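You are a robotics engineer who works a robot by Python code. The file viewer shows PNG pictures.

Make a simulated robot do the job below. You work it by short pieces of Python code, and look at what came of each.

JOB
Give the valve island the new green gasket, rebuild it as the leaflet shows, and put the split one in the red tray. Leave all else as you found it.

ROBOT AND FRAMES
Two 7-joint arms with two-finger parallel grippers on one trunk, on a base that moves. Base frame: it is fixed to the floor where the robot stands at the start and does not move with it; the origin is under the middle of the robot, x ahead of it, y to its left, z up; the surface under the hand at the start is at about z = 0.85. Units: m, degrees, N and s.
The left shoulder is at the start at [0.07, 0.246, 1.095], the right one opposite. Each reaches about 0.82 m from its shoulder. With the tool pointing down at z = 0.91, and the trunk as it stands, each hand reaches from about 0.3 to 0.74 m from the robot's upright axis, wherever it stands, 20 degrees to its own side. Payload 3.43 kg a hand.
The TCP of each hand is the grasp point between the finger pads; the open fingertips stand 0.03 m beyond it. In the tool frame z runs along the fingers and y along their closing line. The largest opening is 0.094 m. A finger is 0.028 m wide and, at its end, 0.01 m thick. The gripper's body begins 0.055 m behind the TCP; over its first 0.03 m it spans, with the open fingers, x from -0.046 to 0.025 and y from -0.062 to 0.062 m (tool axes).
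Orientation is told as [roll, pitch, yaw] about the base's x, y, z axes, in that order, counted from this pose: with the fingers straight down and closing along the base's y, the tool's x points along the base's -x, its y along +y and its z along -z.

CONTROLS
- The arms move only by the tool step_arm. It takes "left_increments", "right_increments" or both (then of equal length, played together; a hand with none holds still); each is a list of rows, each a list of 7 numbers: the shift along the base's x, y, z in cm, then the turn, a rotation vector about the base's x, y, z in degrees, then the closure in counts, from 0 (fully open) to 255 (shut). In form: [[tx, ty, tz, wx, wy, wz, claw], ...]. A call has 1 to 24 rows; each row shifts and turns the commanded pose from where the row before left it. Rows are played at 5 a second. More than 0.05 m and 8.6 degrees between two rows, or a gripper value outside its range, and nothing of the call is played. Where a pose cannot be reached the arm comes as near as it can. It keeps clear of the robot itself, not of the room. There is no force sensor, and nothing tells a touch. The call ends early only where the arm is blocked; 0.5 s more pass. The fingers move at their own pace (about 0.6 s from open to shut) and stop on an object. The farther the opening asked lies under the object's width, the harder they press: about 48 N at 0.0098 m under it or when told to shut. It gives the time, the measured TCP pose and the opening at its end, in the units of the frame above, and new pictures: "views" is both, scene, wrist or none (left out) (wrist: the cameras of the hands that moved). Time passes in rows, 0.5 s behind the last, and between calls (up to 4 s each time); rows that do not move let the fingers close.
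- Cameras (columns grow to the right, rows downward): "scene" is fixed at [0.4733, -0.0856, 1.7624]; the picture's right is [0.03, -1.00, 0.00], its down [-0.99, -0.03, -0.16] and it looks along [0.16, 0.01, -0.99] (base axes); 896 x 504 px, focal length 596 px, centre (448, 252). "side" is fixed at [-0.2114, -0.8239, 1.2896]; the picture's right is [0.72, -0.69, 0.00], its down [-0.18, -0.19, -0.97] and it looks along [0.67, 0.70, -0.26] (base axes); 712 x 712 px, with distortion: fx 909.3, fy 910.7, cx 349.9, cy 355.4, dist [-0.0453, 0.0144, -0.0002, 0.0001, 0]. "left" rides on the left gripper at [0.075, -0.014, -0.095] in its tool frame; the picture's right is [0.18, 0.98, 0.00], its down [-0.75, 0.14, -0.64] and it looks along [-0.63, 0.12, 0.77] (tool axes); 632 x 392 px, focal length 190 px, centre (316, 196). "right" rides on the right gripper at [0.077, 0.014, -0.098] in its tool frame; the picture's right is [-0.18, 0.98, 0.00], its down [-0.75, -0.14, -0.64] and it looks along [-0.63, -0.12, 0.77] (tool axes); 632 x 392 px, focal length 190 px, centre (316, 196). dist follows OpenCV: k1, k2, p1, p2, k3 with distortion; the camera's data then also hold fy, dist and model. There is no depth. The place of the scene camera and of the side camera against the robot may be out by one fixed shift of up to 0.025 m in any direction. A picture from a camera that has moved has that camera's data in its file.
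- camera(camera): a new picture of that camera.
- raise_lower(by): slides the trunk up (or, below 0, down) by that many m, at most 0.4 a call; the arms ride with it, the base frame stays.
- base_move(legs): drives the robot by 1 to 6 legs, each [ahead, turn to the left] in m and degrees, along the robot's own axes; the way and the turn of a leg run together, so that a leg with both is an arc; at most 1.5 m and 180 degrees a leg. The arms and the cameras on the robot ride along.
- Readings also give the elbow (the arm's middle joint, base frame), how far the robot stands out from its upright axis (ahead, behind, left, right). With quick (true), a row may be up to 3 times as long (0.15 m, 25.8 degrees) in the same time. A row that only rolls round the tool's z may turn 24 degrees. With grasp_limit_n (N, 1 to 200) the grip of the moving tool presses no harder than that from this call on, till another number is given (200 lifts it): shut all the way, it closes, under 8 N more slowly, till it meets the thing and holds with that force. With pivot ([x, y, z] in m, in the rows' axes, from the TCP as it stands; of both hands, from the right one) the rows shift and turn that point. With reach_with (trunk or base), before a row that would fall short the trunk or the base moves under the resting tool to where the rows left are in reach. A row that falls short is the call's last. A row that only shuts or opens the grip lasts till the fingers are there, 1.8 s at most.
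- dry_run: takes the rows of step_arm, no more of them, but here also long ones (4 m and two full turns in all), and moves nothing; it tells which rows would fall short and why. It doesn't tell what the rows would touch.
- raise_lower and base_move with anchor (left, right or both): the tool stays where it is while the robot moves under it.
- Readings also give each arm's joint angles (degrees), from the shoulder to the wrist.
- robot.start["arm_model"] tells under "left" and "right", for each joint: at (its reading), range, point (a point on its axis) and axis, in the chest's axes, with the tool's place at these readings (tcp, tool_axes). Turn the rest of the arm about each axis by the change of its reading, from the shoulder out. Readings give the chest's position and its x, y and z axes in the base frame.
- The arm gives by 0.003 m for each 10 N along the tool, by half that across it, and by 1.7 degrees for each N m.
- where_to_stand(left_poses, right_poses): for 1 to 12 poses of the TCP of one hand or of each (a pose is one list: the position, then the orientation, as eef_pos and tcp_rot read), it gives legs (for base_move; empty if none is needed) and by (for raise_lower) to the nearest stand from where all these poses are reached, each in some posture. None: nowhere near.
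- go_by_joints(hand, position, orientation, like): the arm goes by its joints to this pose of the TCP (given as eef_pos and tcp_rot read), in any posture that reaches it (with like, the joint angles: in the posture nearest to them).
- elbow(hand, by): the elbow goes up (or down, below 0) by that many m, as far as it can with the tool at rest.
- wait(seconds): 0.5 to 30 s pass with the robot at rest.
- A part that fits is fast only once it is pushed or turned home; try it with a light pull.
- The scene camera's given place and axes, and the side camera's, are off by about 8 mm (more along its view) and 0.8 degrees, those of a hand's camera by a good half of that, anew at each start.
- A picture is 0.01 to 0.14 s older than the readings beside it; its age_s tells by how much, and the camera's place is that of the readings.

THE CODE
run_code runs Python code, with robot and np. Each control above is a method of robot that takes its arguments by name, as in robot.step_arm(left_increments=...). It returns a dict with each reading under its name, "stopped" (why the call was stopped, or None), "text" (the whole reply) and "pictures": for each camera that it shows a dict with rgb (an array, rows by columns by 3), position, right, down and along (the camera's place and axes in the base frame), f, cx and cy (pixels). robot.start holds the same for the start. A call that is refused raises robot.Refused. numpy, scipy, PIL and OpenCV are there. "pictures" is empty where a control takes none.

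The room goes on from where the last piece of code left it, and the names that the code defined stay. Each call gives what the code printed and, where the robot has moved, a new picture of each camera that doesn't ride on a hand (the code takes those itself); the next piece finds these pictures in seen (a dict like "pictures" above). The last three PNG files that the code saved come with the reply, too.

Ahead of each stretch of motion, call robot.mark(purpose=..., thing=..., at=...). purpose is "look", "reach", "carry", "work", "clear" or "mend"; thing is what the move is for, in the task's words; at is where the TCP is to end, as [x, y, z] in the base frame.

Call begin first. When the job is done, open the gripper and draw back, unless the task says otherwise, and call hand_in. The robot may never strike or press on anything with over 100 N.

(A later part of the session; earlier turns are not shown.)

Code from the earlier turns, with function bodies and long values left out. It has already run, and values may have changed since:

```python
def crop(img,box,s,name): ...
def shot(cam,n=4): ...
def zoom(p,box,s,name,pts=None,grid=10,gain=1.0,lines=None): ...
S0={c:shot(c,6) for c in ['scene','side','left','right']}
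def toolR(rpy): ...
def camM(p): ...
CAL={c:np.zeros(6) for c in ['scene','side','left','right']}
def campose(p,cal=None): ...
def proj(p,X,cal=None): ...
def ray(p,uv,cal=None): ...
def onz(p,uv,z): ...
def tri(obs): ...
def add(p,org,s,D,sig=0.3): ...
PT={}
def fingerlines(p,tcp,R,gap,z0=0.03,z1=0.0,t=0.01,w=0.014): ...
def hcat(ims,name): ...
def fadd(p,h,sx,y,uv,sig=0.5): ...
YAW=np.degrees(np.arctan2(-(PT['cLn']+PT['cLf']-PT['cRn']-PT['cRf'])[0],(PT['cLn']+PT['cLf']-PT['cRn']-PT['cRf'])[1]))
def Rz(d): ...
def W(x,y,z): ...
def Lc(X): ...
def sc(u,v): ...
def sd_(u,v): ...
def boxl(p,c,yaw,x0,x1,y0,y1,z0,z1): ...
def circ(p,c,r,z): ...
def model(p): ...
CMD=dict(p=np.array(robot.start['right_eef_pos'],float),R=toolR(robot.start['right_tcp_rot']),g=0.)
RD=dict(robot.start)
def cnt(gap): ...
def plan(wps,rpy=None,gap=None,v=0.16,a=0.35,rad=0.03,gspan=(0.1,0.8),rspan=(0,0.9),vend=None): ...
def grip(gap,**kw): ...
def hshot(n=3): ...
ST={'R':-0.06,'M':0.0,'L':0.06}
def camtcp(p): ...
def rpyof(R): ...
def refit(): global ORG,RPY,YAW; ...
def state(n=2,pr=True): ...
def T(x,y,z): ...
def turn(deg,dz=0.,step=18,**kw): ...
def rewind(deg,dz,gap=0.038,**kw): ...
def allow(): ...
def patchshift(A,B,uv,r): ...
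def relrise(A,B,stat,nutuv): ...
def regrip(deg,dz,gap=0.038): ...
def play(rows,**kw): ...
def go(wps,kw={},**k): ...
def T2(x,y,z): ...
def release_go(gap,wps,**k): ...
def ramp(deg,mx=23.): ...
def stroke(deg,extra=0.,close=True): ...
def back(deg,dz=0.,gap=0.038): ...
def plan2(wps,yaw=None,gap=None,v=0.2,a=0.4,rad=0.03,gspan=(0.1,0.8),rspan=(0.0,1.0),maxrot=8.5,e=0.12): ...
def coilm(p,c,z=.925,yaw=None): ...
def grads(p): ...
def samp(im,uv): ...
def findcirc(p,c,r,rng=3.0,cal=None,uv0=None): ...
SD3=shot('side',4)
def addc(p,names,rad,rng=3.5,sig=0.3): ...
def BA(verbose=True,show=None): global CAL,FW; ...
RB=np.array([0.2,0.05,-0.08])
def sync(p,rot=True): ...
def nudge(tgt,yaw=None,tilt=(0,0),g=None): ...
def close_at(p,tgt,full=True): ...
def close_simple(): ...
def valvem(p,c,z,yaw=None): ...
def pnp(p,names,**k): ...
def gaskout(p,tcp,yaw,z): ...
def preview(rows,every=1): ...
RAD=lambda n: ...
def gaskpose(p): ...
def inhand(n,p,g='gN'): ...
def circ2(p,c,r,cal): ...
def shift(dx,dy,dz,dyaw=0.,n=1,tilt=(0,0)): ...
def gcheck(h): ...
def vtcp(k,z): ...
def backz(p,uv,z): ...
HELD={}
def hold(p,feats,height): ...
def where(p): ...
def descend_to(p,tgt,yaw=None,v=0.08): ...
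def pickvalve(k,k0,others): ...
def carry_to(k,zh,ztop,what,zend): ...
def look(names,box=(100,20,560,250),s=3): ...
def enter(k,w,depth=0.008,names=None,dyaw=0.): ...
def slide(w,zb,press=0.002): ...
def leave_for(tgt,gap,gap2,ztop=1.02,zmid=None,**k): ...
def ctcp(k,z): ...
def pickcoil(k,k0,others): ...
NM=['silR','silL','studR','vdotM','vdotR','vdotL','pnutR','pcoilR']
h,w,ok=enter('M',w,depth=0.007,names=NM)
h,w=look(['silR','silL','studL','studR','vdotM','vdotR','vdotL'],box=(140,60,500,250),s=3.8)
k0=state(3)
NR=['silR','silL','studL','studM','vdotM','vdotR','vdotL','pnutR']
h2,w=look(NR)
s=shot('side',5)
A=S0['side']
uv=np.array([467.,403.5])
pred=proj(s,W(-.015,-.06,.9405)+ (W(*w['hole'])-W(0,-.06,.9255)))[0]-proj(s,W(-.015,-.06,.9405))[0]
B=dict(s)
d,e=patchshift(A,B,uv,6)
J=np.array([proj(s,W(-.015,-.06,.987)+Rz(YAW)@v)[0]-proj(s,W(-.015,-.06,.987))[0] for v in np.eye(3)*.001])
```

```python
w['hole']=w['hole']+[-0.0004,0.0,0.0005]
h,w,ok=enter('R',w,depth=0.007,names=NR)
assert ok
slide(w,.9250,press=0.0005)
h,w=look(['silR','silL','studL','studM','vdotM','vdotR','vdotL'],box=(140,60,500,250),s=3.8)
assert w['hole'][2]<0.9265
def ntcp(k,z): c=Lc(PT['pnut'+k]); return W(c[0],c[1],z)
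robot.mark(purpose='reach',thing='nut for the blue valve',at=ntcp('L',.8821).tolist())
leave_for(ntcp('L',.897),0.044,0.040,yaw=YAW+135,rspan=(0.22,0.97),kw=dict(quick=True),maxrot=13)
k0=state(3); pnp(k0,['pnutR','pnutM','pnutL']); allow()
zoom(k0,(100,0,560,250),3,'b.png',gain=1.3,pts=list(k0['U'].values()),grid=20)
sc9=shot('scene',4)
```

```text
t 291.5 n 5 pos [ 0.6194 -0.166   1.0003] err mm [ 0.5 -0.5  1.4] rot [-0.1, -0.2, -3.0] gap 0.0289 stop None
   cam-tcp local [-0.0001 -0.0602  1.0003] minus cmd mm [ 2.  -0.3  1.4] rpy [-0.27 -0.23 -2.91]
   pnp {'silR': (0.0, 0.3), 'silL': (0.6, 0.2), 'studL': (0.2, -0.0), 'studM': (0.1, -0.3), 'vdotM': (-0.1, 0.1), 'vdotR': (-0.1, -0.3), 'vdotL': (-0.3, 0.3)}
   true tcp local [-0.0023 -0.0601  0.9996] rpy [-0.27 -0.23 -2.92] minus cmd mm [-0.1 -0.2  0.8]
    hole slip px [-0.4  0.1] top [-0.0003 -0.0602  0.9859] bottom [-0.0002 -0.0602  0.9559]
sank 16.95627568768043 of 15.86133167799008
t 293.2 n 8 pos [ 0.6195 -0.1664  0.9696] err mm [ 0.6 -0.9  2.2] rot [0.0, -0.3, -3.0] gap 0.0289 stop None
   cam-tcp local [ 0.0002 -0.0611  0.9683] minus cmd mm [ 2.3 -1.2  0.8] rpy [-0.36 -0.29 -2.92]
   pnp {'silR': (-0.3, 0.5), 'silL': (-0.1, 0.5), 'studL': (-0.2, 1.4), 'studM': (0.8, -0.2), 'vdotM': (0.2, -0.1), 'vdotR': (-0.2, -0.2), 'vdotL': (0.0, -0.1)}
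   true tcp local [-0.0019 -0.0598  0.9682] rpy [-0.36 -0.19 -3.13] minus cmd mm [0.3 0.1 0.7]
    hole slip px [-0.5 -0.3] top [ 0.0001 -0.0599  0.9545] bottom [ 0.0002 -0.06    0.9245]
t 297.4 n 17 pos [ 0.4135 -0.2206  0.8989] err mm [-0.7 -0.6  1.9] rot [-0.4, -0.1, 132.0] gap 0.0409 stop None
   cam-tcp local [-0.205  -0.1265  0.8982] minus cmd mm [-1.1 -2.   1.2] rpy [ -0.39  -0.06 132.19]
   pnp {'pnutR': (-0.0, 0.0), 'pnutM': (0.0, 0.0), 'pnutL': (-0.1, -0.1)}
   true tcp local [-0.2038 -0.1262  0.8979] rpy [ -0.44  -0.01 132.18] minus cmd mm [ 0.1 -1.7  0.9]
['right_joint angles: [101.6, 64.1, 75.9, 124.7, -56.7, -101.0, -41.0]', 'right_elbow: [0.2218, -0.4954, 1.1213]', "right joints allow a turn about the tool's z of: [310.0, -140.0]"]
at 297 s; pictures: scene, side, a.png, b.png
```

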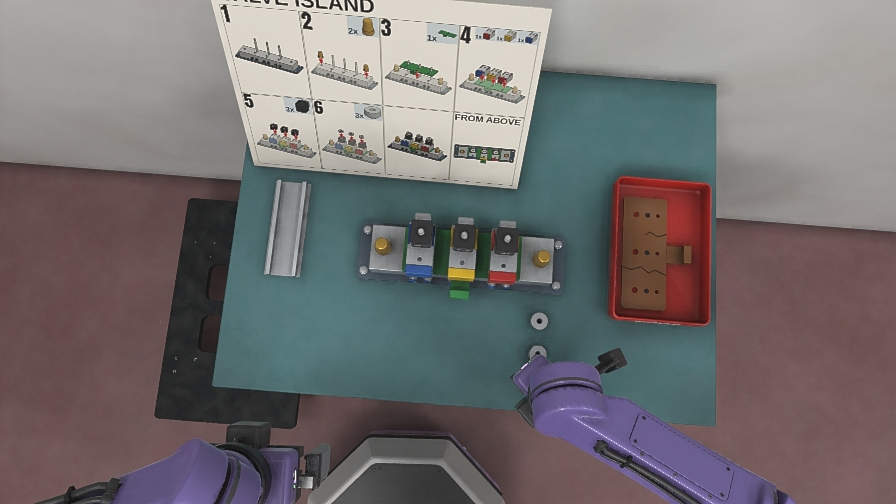

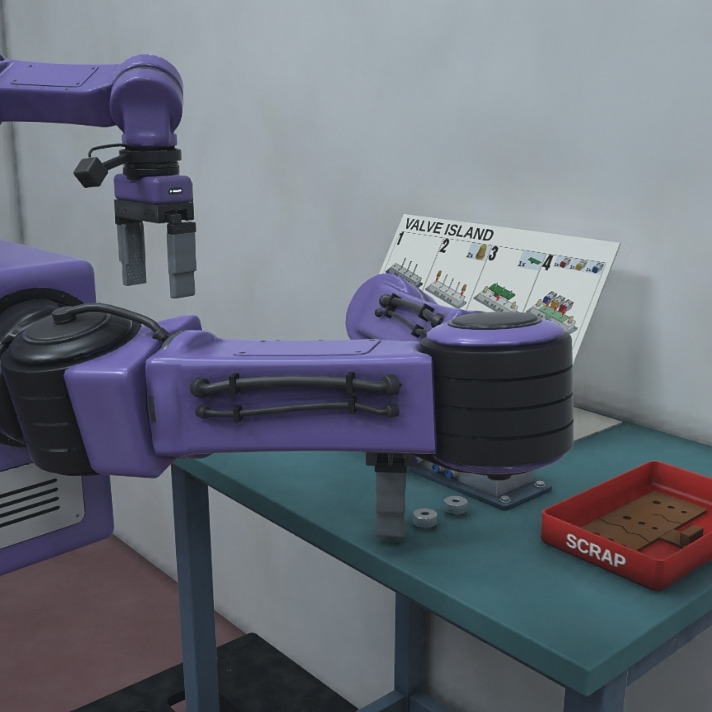

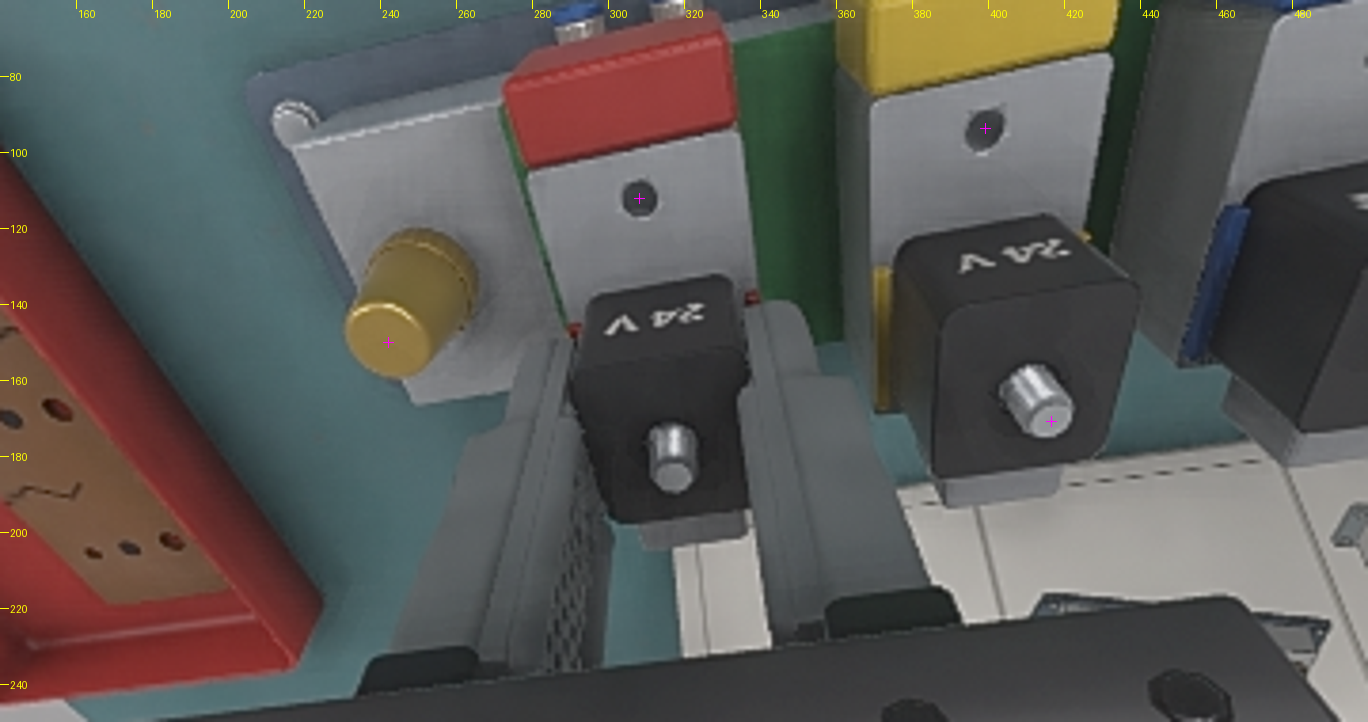

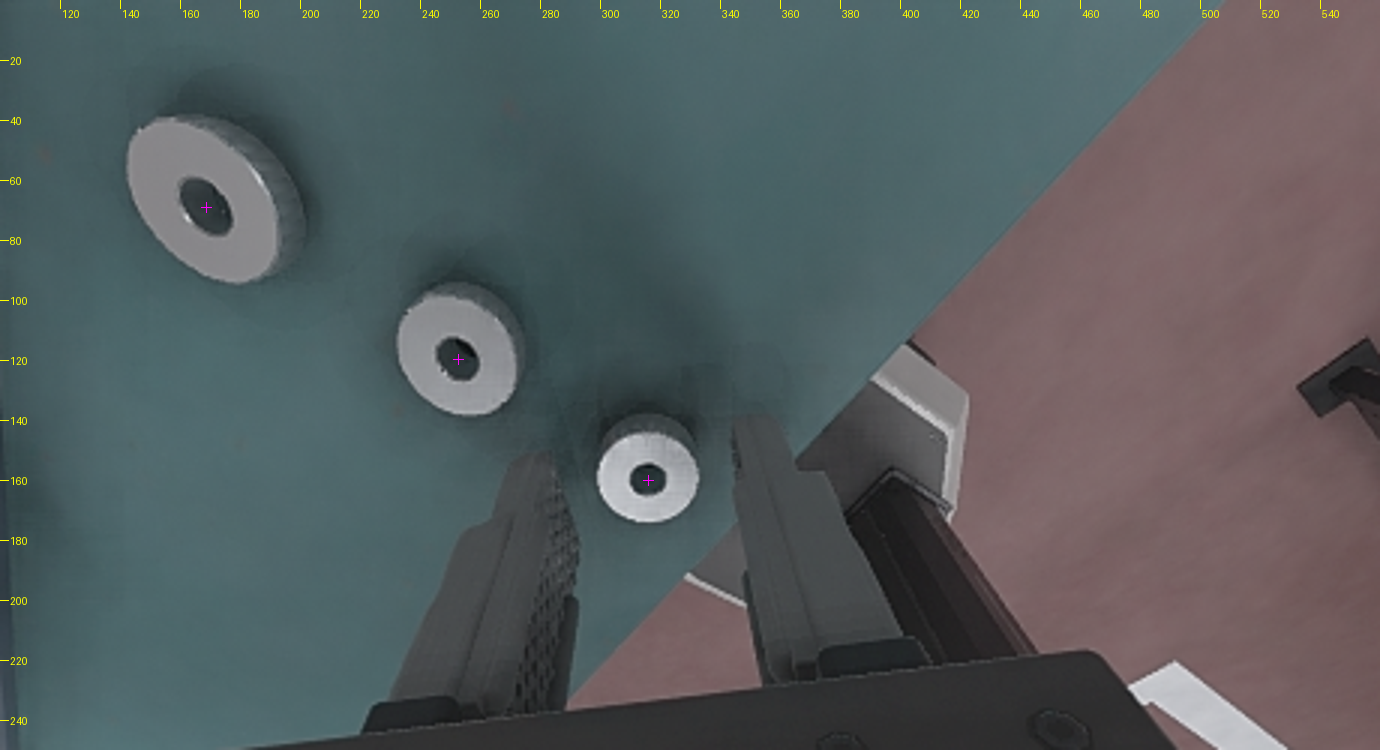

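```python
def sync(p):
    CMD['p']=p['tt'].copy(); r=rpyof(p['Rt'])+RB
    CMD['yaw']=float(CMD['yaw']+((r[2]-CMD['yaw']+180)%360-180))
    return (Rz(r[2])@np.array([-r[0],-r[1],0]))[:2]
def picknut(k,k0,others):
    assert np.linalg.norm((k0['tt']-ntcp(k,0))[:2])<0.005
    play(descend_to(k0,ntcp(k,.8820),yaw=CMD['yaw'],v=0.06)+[[0,0,0,0,0,0,CMD['g']]])
    q=state(3); pnp(q,others+['pnut'+k]); e=q['tt']-ntcp(k,.8821); print('   off',e*1000)
    if np.linalg.norm(e[:2])>0.0008 or abs(e[2])>0.0012: play([[*map(float,-e*80),0,0,0,255.],[0,0,0,0,0,0,255.]])
    else: close_simple()
    assert 0.023<RD['right_finger_gap']<0.027
    g=state(3); pnp(g,others if others else ['pnut'+k])
    hold(g,[('hole',PT['pnut'+k],.0046)],.0147); return g
g=picknut('L',k0,['pnutR','pnutM'])
zoom(g,(240,90,400,220),6,'a.png',gain=1.3,pts=[(316.8,171)])
```

```text
t 298.4 n 4 pos [ 0.4146 -0.2189  0.8822] err mm [0.4 1.1 0.2] rot [-0.3, -0.1, 132.1] gap 0.0409 stop None
   cam-tcp local [-0.2032 -0.1238  0.8825] minus cmd mm [0.7 0.7 0.5] rpy [ -0.35  -0.16 132.16]
   pnp {'pnutR': (0.0, 0.1), 'pnutM': (0.0, -0.1), 'pnutL': (-0.0, 0.0)}
   true tcp local [-0.2034 -0.1241  0.882 ] rpy [ -0.33  -0.16 132.18] minus cmd mm [0.4 0.4 0. ]
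   off [ 0.4504  0.4187 -0.0888]
t 299.0 n 1 pos [ 0.4147 -0.2192  0.8819] err mm [ 0.5  0.8 -0.1] rot [-0.3, -0.1, 132.0] gap 0.0242 stop None
   cam-tcp local [-0.2031 -0.1239  0.8822] minus cmd mm [0.8 0.6 0.2] rpy [ -0.37  -0.17 132.15]
   pnp {'pnutR': (0.0, -0.1), 'pnutM': (0.0, 0.1)}
   true tcp local [-0.2035 -0.1245  0.8821] rpy [ -0.33  -0.17 132.13] minus cmd mm [0.4 0.  0.1]
   held hole [316.6 170.3] tool [-0.0005 -0.0003  0.0204] q 1.97
at 299 s; pictures: scene, side, a.png
```

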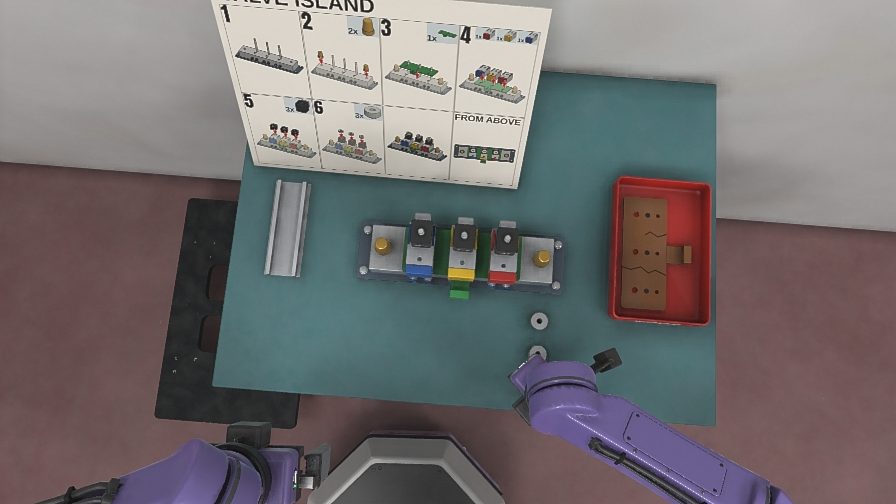

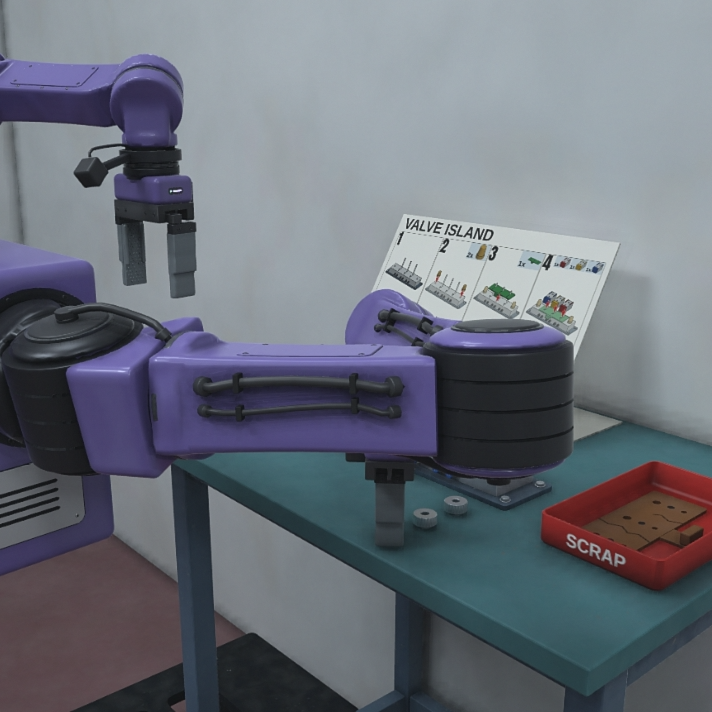

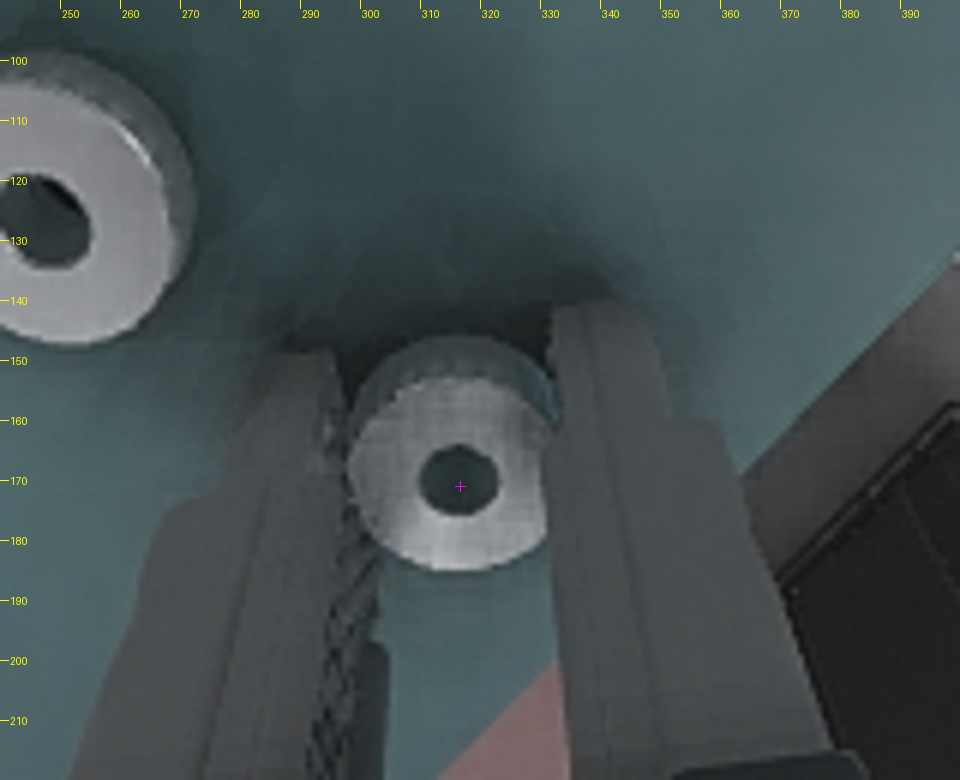

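```python
def carry_nut(k,what,yaw=268.):
    tl=HELD['f']['hole'][1]; off=Rz(YAW).T@(toolR([0,0,yaw])@(tl+[0,0,HELD['h']]))
    tx,ty=-off[0],ST[k]-off[1]; c=Lc(CMD['p'])
    rows=plan2([W(c[0],c[1],1.028),W(tx,ty,1.028),W(tx,ty,0.964+.007-off[2])],yaw=yaw,rad=[0.08,0.018],v=0.18,a=0.27,rspan=(0.08,0.95))
    t=robot.dry_run(right_increments=rows[:24])['text']; print(len(rows),t)
    assert 'every row is in reach' in t
    robot.mark(purpose='carry',thing=what,at=W(tx,ty,.995).tolist())
    play(rows)
carry_nut('L','nut, onto the blue valve')
ALLI=['silR','silL','studR','studM','vdotM','vdotR','vdotL','pnutR','pnutM']
h,w=look([n for n in ALLI if n not in('studM','studR')],box=(60,0,560,250),s=2.8); allow()
```

```text
21 every row is in reach
t 303.7 n 21 pos [ 0.6258 -0.044   1.0075] err mm [-1.5  1.4  1.4] rot [0.2, -0.1, -92.2] gap 0.0242 stop None
   cam-tcp local [0.0005 0.0638 1.006 ] minus cmd mm [ 0.2  3.3 -0.1] rpy [ -0.04   0.02 -92.05]
   pnp {'silL': (0.1, -0.4), 'vdotM': (-3.4, 0.5), 'vdotL': (0.1, -0.0)}
   true tcp local [0.0002 0.0633 1.0072] rpy [ -0.07  -0.07 -92.07] minus cmd mm [-0.1  2.8  1.1]
    hole slip px [-0.   0.1] top [-0.0001  0.0627  0.9868] bottom [-0.      0.0628  0.9721]
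['right_joint angles: [85.3, -1.4, 127.8, 44.0, -64.6, -145.1, -172.6]', 'right_elbow: [0.3598, -0.2157, 1.0883]', "right joints allow a turn about the tool's z of: [360.0, 0.0]"]
at 304 s; pictures: scene, side, a.png
```

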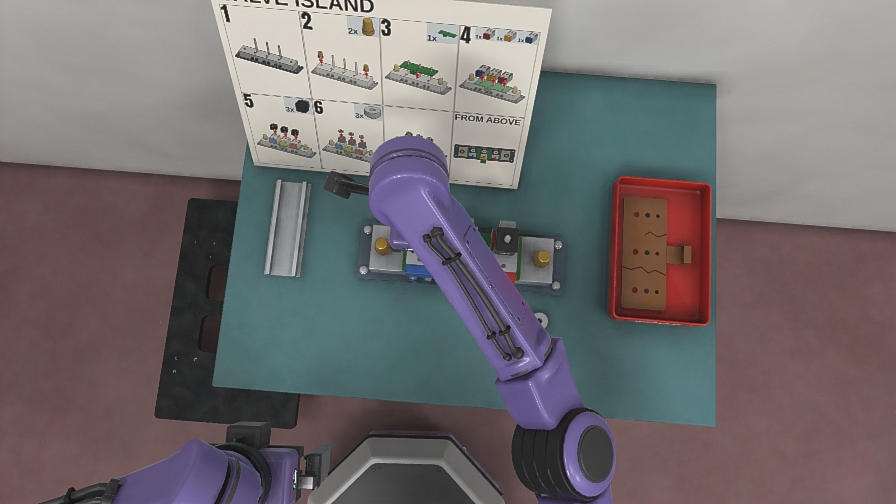

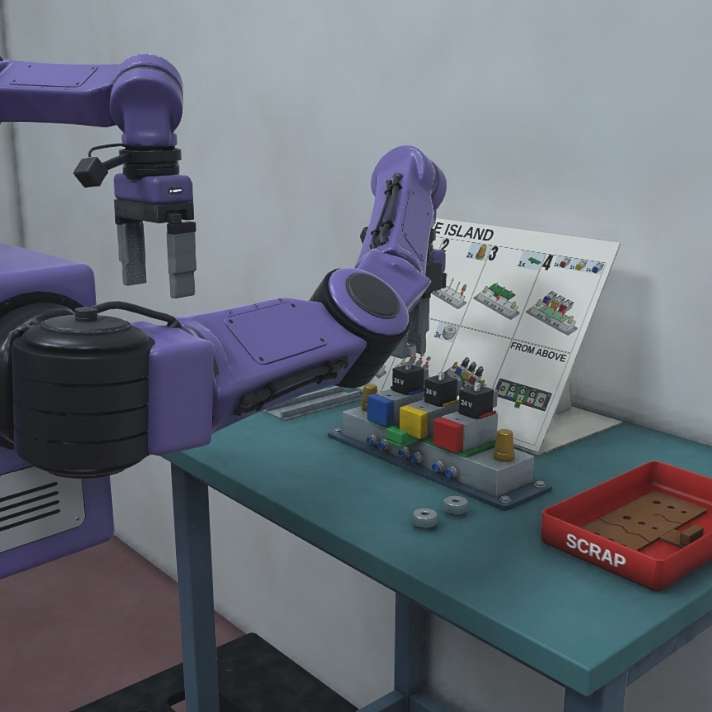

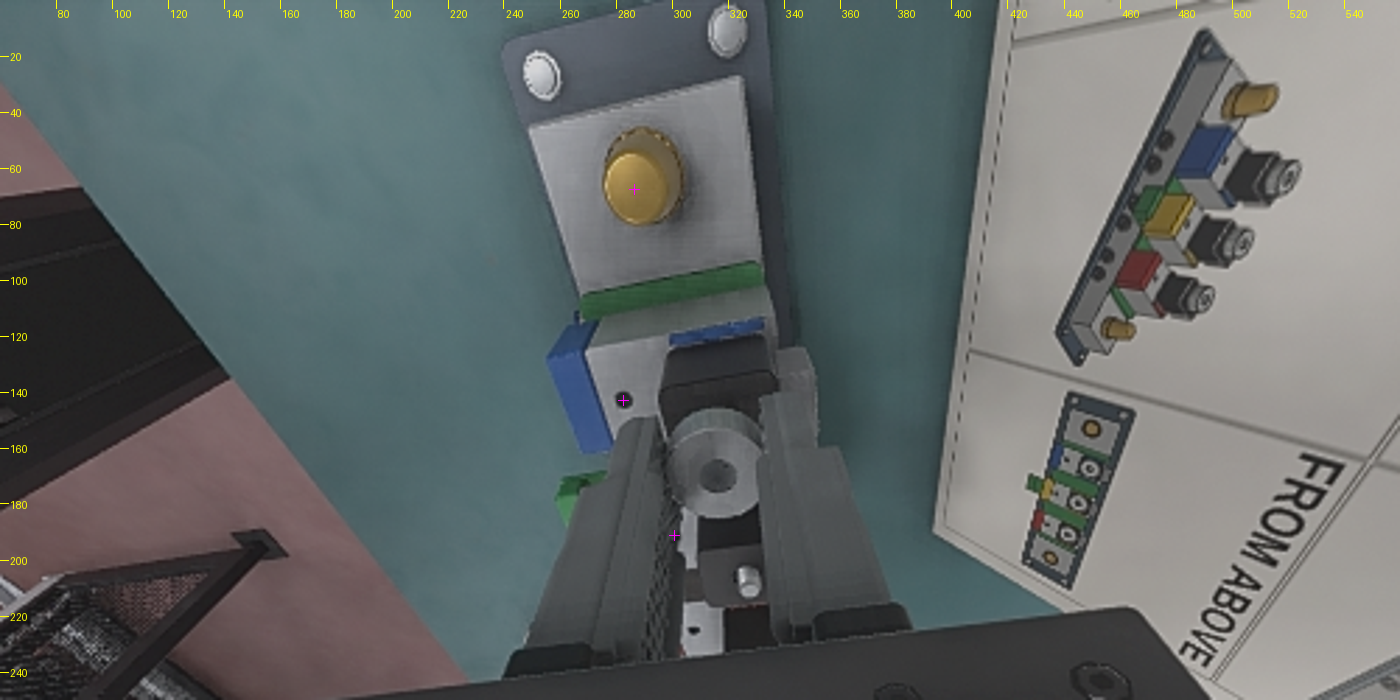

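```python
RAD0=RAD
RAD=lambda n: .0048 if n[0]=='b' and n[1] in 'LR' else RAD0(n)
def cornerfit(p,n,rng=2.5):
    # block's top corner from its two edges
    sx=1 if n[2]=='n' else -1; sy=-1 if n[1]=='L' else 1
    gx,gy=grads(p); segs=[]
    for dirv in (np.array([sx,0,0]),np.array([0,sy,0])):
        X=PT[n]+np.outer(np.linspace(.003,.02,14),Rz(YAW)@dirv); U=proj(p,X); t=U[-1]-U[0]; nn=np.array([t[1],-t[0]])/np.linalg.norm(t); segs.append((U,nn))
    A=[];b=[]
    for U,nn in segs:
        o=np.arange(-rng,rng+.01,.1); Q=U[None]+o[:,None,None]*nn; g=np.linalg.norm((samp(gx,Q)*nn[0]+samp(gy,Q)*nn[1]).mean(1),axis=-1); A.append(nn); b.append(o[g.argmax()])
    return proj(p,PT[n])[0]+np.linalg.solve(np.array(A),np.array(b))
pnp(h,['silL','vdotL','bLn','bLf','studM','vdotR'],manual={n:cornerfit(h,n) for n in('cLn','cLf')}); w=where(h)
hcat([zoom(h,(235,0,345,110),6.5,None,gain=1.2,pts=list(h['U'].values())),zoom(h,(255,125,365,235),6.5,None,gain=1.4,pts=list(h['U'].values()))],'a.png')
s=shot('side',4); zoom(s,(385,335,435,385),16,'b.png',gain=1.4,lines=circ(s,W(*w['hole']),.013,w['hole'][2]+.0035)+circ(s,W(*w['hole']),.013,w['hole'][2]+.0147))
```

```text
pnp {'silL': (0.3, -0.3), 'vdotL': (0.2, 0.2), 'bLn': (-0.0, -1.2), 'bLf': (-0.1, -1.2), 'studM': (-0.1, 0.1), 'cLn': (0.2, 0.2), 'cLf': (-0.2, 0.2)}
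   true tcp local [0.     0.0631 1.0066] rpy [ -0.07   0.05 -92.04] minus cmd mm [-0.3  2.6  0.5]
    hole slip px [-0.   0.1] top [-0.0003  0.0627  0.9862] bottom [-0.0003  0.0627  0.9715]
at 304 s; pictures: a.png, b.png
```

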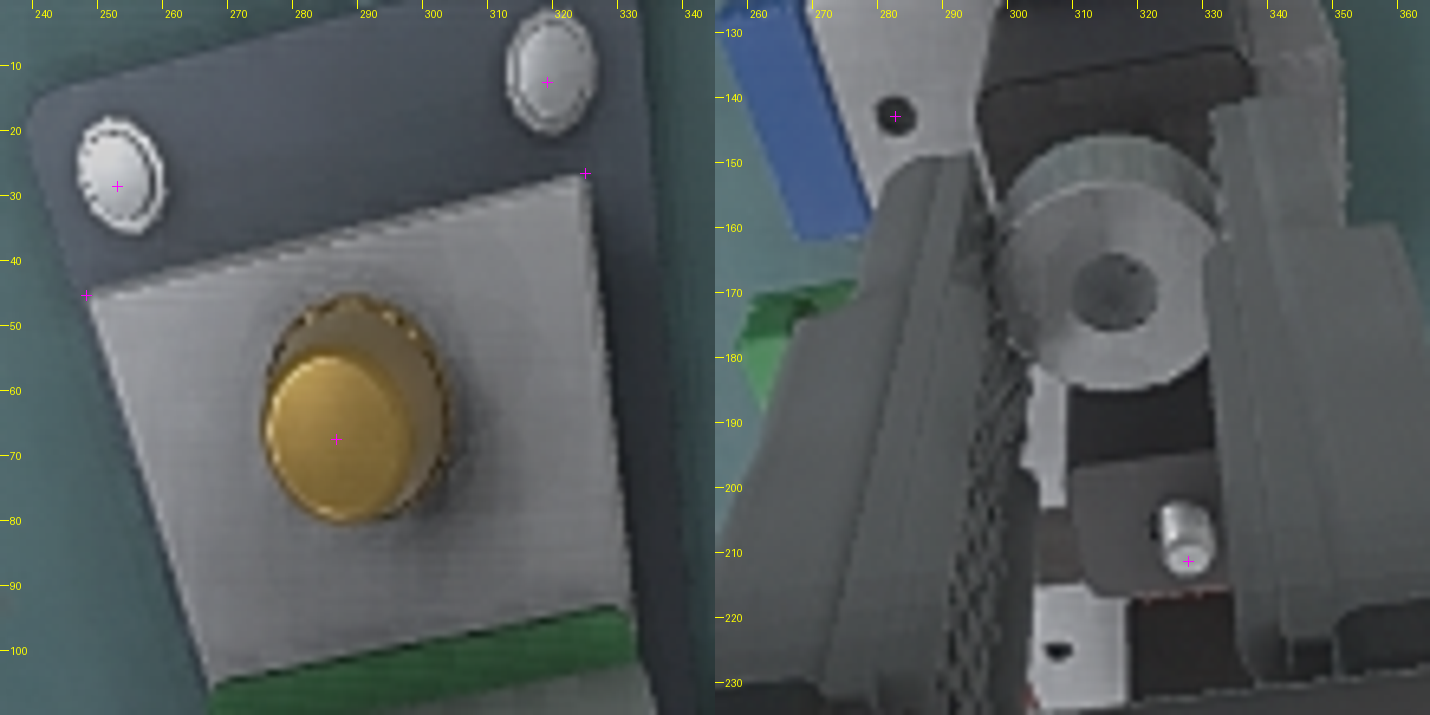

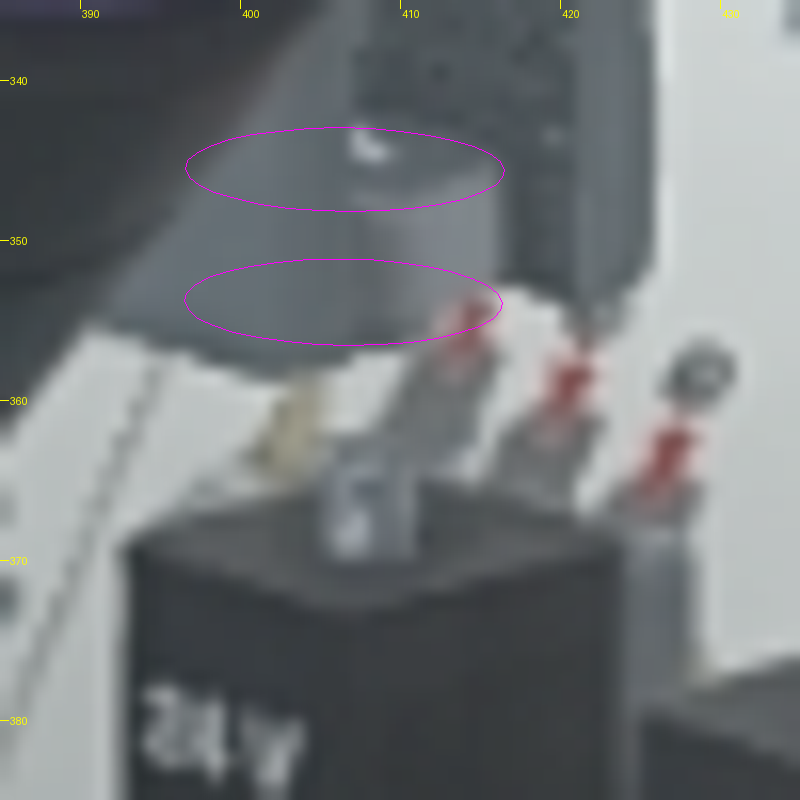

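```python
def nlook(names,corners=('cLn','cLf')):
    h=state(3); pnp(h,names,show=False)
    man={}
    for n in corners:
        q=dict(h); q.pop('_M',None); c,M=campose(h,{'right':CAL['right']+h['d']}); 
        # corner search about the first fit
        old=CAL['right'].copy(); CAL['right']=old+h['d']
        try: man[n]=cornerfit(h,n,1.5)
        finally: CAL['right']=old
    pnp(h,names,manual=man); w=where(h); return h,w
NLn=['silL','vdotL','studM']
b=w['hole']
play(shift(-b[0],(.06-b[1])*0.9,-.003)+shift(0,0,-.002))
h,w=nlook(NLn)
```

```text
t 304.6 n 2 pos [ 0.6271 -0.0464  1.0022] err mm [-0.3  1.4  1.1] rot [0.1, -0.1, -92.2] gap 0.0242 stop None
   cam-tcp local [-0.0003  0.0599  1.0014] minus cmd mm [-0.9  1.8  0.3] rpy [  0.06  -0.01 -92.13]
   pnp {'silL': (0.5, -0.8), 'vdotL': (0.2, 0.3), 'studM': (0.1, -0.0), 'cLn': (-0.0, -0.3), 'cLf': (-0.4, 0.2)}
   true tcp local [-0.0002  0.0605  1.0015] rpy [  0.01   0.04 -92.11] minus cmd mm [-0.7  2.5  0.4]
    hole slip px [-0.2  0.1] top [-0.0005  0.06    0.9811] bottom [-0.0004  0.0601  0.9664]
at 305 s; pictures: scene, side
```

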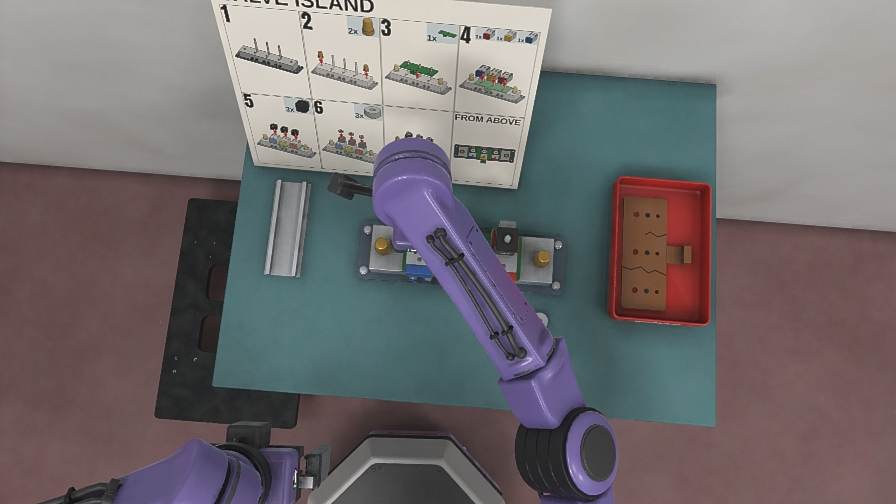

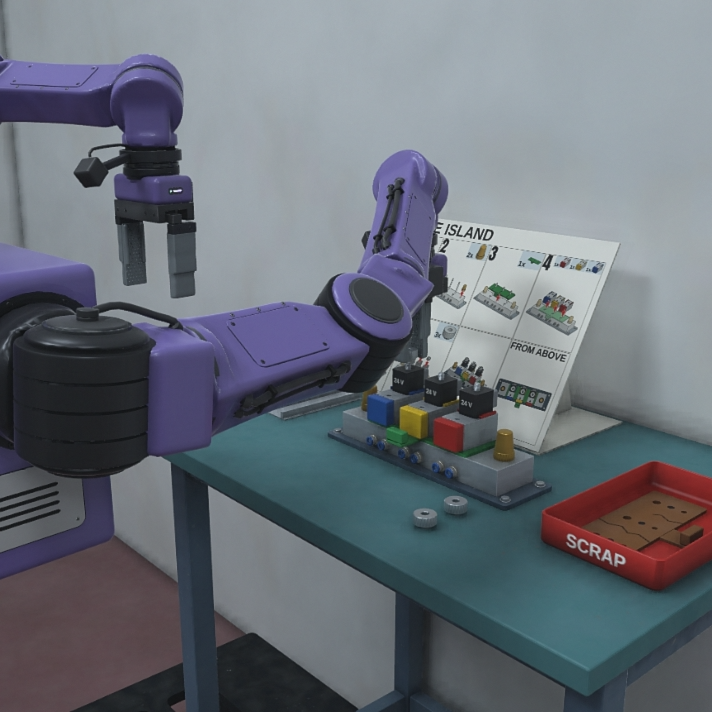

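```python
play(shift(.0002,0,-.0025)+shift(0,0,-.0058,n=2))
h,w=nlook(NLn)
```

```text
t 305.4 n 3 pos [ 0.6265 -0.0473  0.9949] err mm [-1.1  0.5  2.1] rot [0.1, -0.1, -92.2] gap 0.0242 stop None
   cam-tcp local [-0.001   0.059   0.9946] minus cmd mm [-1.7  0.9  1.8] rpy [ -0.2   -0.02 -92.11]
   pnp {'silL': (0.5, -0.7), 'vdotL': (0.3, 0.2), 'studM': (-0.0, 0.1), 'cLn': (0.0, -0.4), 'cLf': (-0.3, 0.2)}
   true tcp local [0.0004 0.0597 0.9947] rpy [ -0.16   0.03 -92.12] minus cmd mm [-0.4  1.7  1.9]
    hole slip px [0.3 0. ] top [0.     0.0592 0.9743] bottom [0.     0.0593 0.9596]
at 305 s; pictures: scene, side
```

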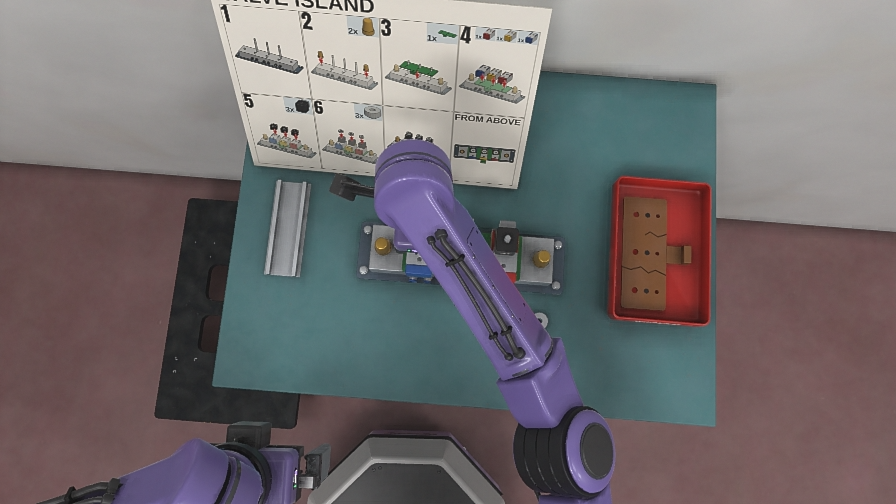

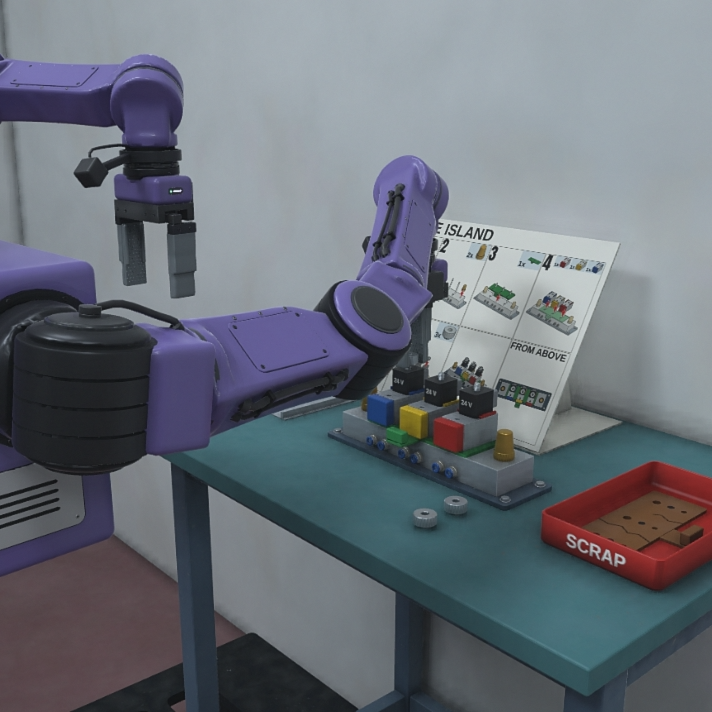

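```python
robot.mark(purpose='work',thing='nut on the blue valve: screw tight',at=W(0,.06,.990).tolist())
play(stroke(-383,extra=-0.0006,close=False))
h=state(3); pnp(h,['silL','vdotL','vdotM','studM','pnutR','pnutM']); w=where(h); allow()
s=shot('side',4)
hcat([zoom(h,(200,40,420,240),3.5,None,gain=1.3,pts=list(h['U'].values())),zoom(s,(385,335,435,385),14,None,gain=1.4,lines=circ(s,W(0,.06,0),.013,.970))],'a.png')
```

```text
t 309.6 n 18 pos [ 0.6273 -0.0465  0.9934] err mm [-0.3  1.3  2.5] rot [-0.2, 0.1, -114.8] gap 0.0242 stop None
   cam-tcp local [-0.      0.0589  0.9933] minus cmd mm [-0.8  0.9  2.4] rpy [  -0.4     0.15 -114.89]
   pnp {'silL': (-0.1, -1.1), 'vdotL': (1.8, 4.6), 'vdotM': (-0.1, 0.1)}
   true tcp local [0.0007 0.0593 0.9936] rpy [  -0.36    0.17 -114.91] minus cmd mm [-0.   1.3  2.7]
    hole slip px [-0.2 -0.1] top [0.0002 0.0591 0.9732] bottom [0.0002 0.0592 0.9585]
['right_joint angles: [120.1, -6.7, 33.6, 45.2, 3.1, -95.3, 172.3]', 'right_elbow: [0.3298, -0.1975, 1.2186]', "right joints allow a turn about the tool's z of: [0.0, -360.0]"]
at 310 s; pictures: scene, side, a.png
```

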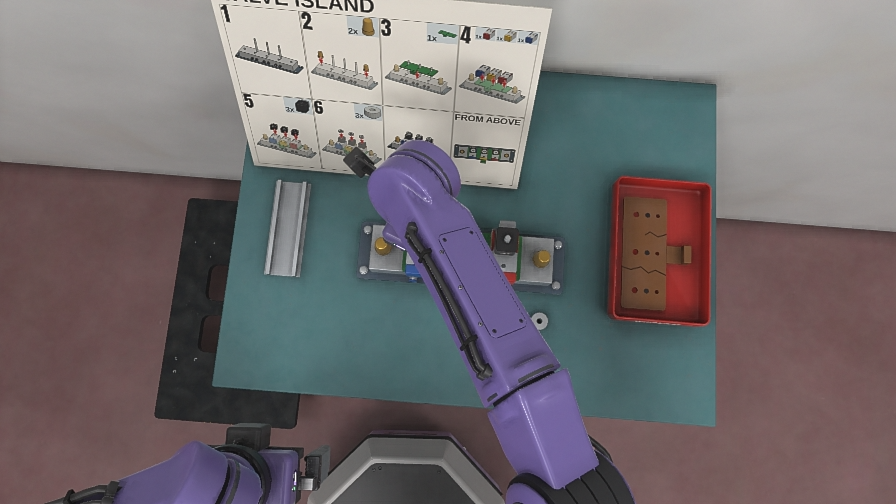

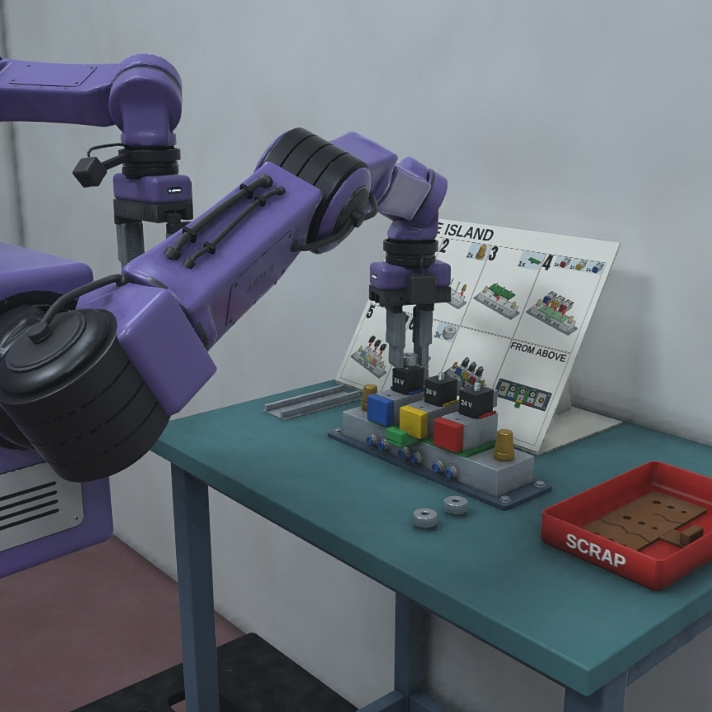

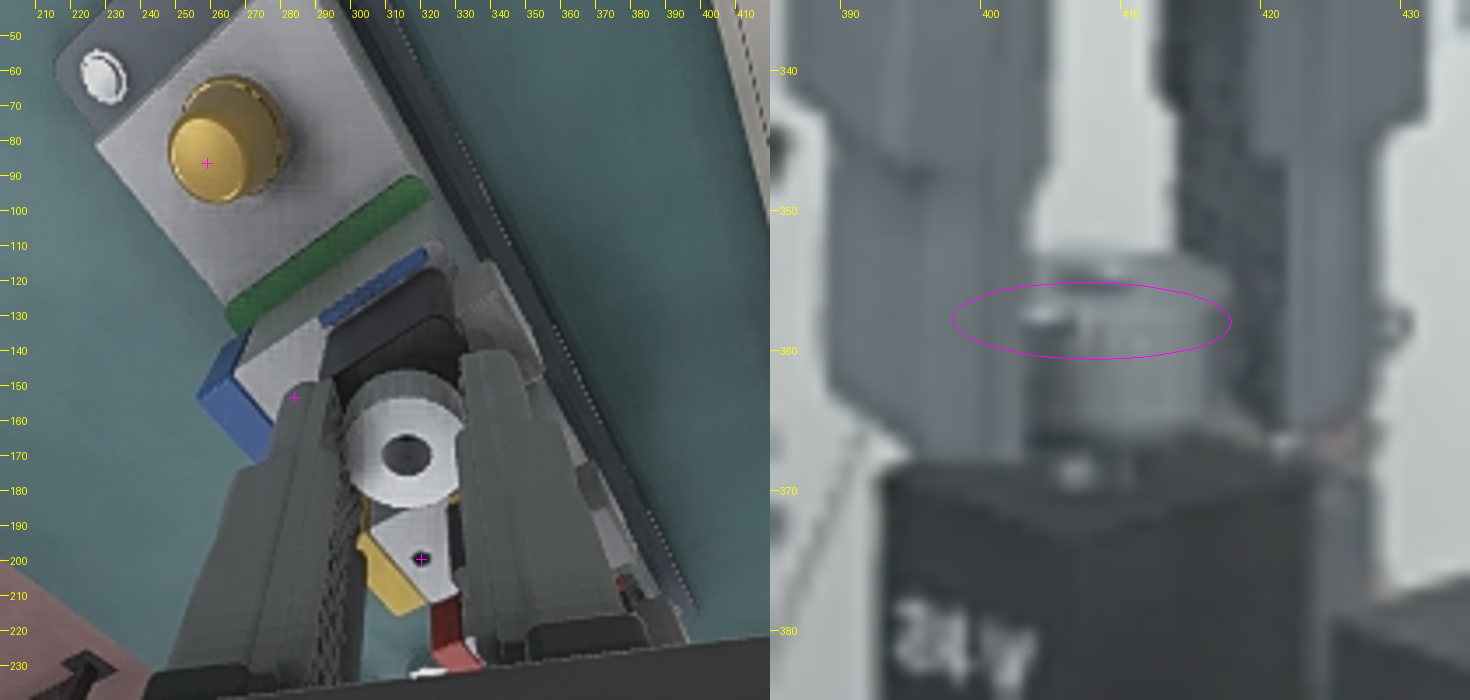

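```python
def yawlag():
    return (RD['right_tcp_rot'][2]-CMD['yaw']+180)%360-180
play(back(383,dz=0.0018)); play(stroke(-383))
play(back(383)); play(stroke(-383))
play(back(383)); play(stroke(-275))
print('lag',yawlag())
h=state(3); pnp(h,['silL','vdotL','vdotM','vdotR','studM','studR','silR']); print('nut px',findcirc(h,W(0,.06,.970),.0046,3)[0])
s=shot('side',4)
hcat([zoom(S0['side'],(385,335,435,385),14,None,gain=1.4,lines=circ(s,W(0,.06,0),.013,.970)),zoom(s,(385,335,435,385),14,None,gain=1.4,lines=circ(s,W(0,.06,0),.013,.970))],'a.png')
```

```text
t 314.3 n 19 pos [ 0.6268 -0.0475  0.9934] err mm [-0.8  0.3  0.7] rot [-0.1, 0.0, -92.0] gap 0.038 stop None
t 318.9 n 19 pos [ 0.6268 -0.0462  0.9914] err mm [-0.8  1.6  0.1] rot [-0.3, -0.1, -115.2] gap 0.0244 stop None
t 323.7 n 19 pos [ 0.6278 -0.0473  0.989 ] err mm [ 0.2  0.5 -2.3] rot [-0.1, -0.2, -91.9] gap 0.0383 stop None
t 328.3 n 19 pos [ 0.6268 -0.0474  0.9888] err mm [-0.8  0.4 -1.2] rot [-0.3, 0.0, -115.1] gap 0.0247 stop None
t 333.1 n 19 pos [ 0.6271 -0.0477  0.9891] err mm [-0.5  0.1 -0.9] rot [0.0, 0.1, -91.9] gap 0.0378 stop None
t 336.8 n 14 pos [ 0.627  -0.0453  0.9885] err mm [-0.6  2.5 -0.6] rot [-0.2, 0.0, -7.0] gap 0.0245 stop None
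lag 0.0
   cam-tcp local [-0.0005  0.0602  0.9873] minus cmd mm [-1.3  2.1 -1.8] rpy [-0.37  0.01 -6.91]
   pnp {'silL': (0.6, -0.0), 'vdotL': (-0.0, 0.2), 'vdotM': (0.0, 0.2), 'vdotR': (-0.2, 0.0), 'studM': (0.2, -0.3), 'studR': (-0.1, -0.2), 'silR': (-0.1, 0.4)}
   true tcp local [-0.0006  0.0602  0.9875] rpy [-0.38 -0.01 -6.99] minus cmd mm [-1.3  2.2 -1.6]
nut px [316.5419 172.5759]
at 337 s; pictures: scene, side, a.png
```

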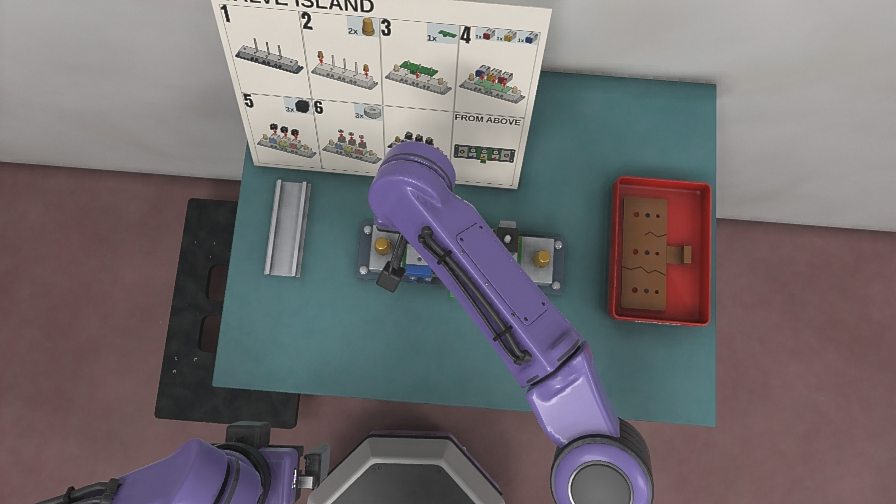

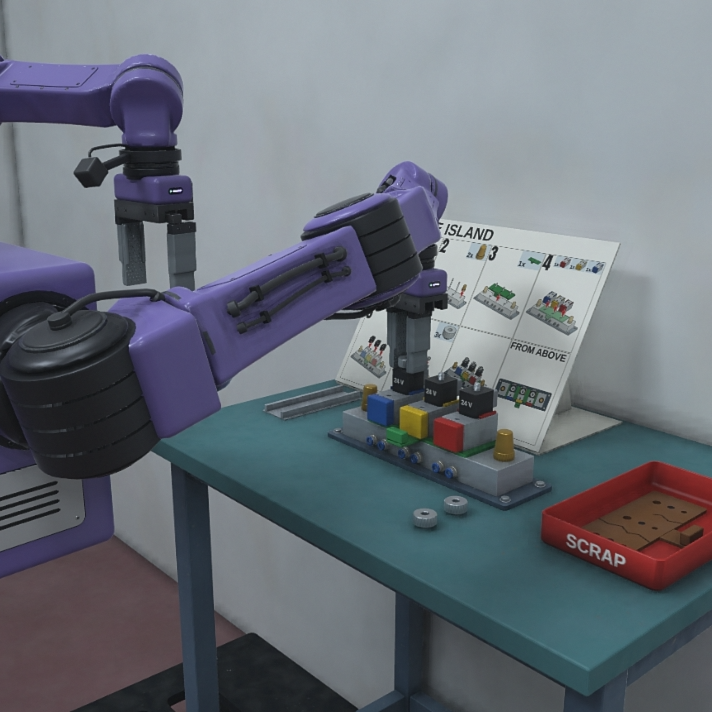

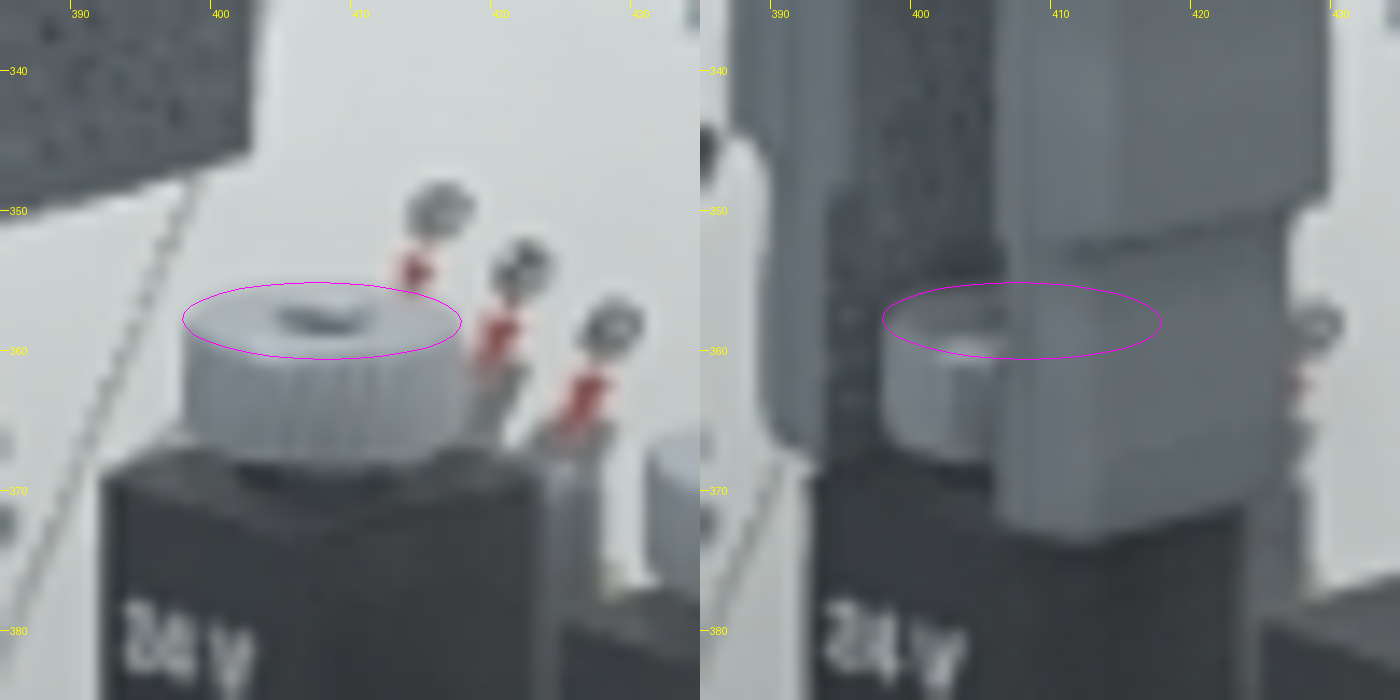

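```python
robot.mark(purpose='work',thing='nut on the blue valve: tighten',at=W(0,.06,.988).tolist())
a0=state(3); s0=shot('side',4)
print(yawlag(),RD['right_finger_gap'])
play([[0,0,0,0,0,-11,255.],[0,0,0,0,0,-11,255.]])
print(CMD['yaw'],yawlag(),RD['right_tcp_rot'],RD['right_finger_gap'],RD['stopped'])
a1=state(3)
from PIL import Image
Image.fromarray(np.hstack([a0['rgb'],a1['rgb']]).astype(np.uint8)).save('a.png')
```

```text
cam-tcp local [-0.0005  0.0602  0.9873] minus cmd mm [-1.3  2.1 -1.8] rpy [-0.37  0.01 -6.91]
0.0 0.0245
t 337.7 n 2 pos [ 0.6271 -0.0454  0.9884] err mm [-0.5  2.4 -0.7] rot [0.0, 0.1, -28.9] gap 0.0245 stop None
-29.0 0.09999999999999432 [0.0, 0.1, -28.9] 0.0245 None
   cam-tcp local [-0.0005  0.0595  0.9885] minus cmd mm [-1.3  1.4 -0.5] rpy [ -0.42   0.06 -28.7 ]
at 338 s; pictures: scene, side, a.png
```

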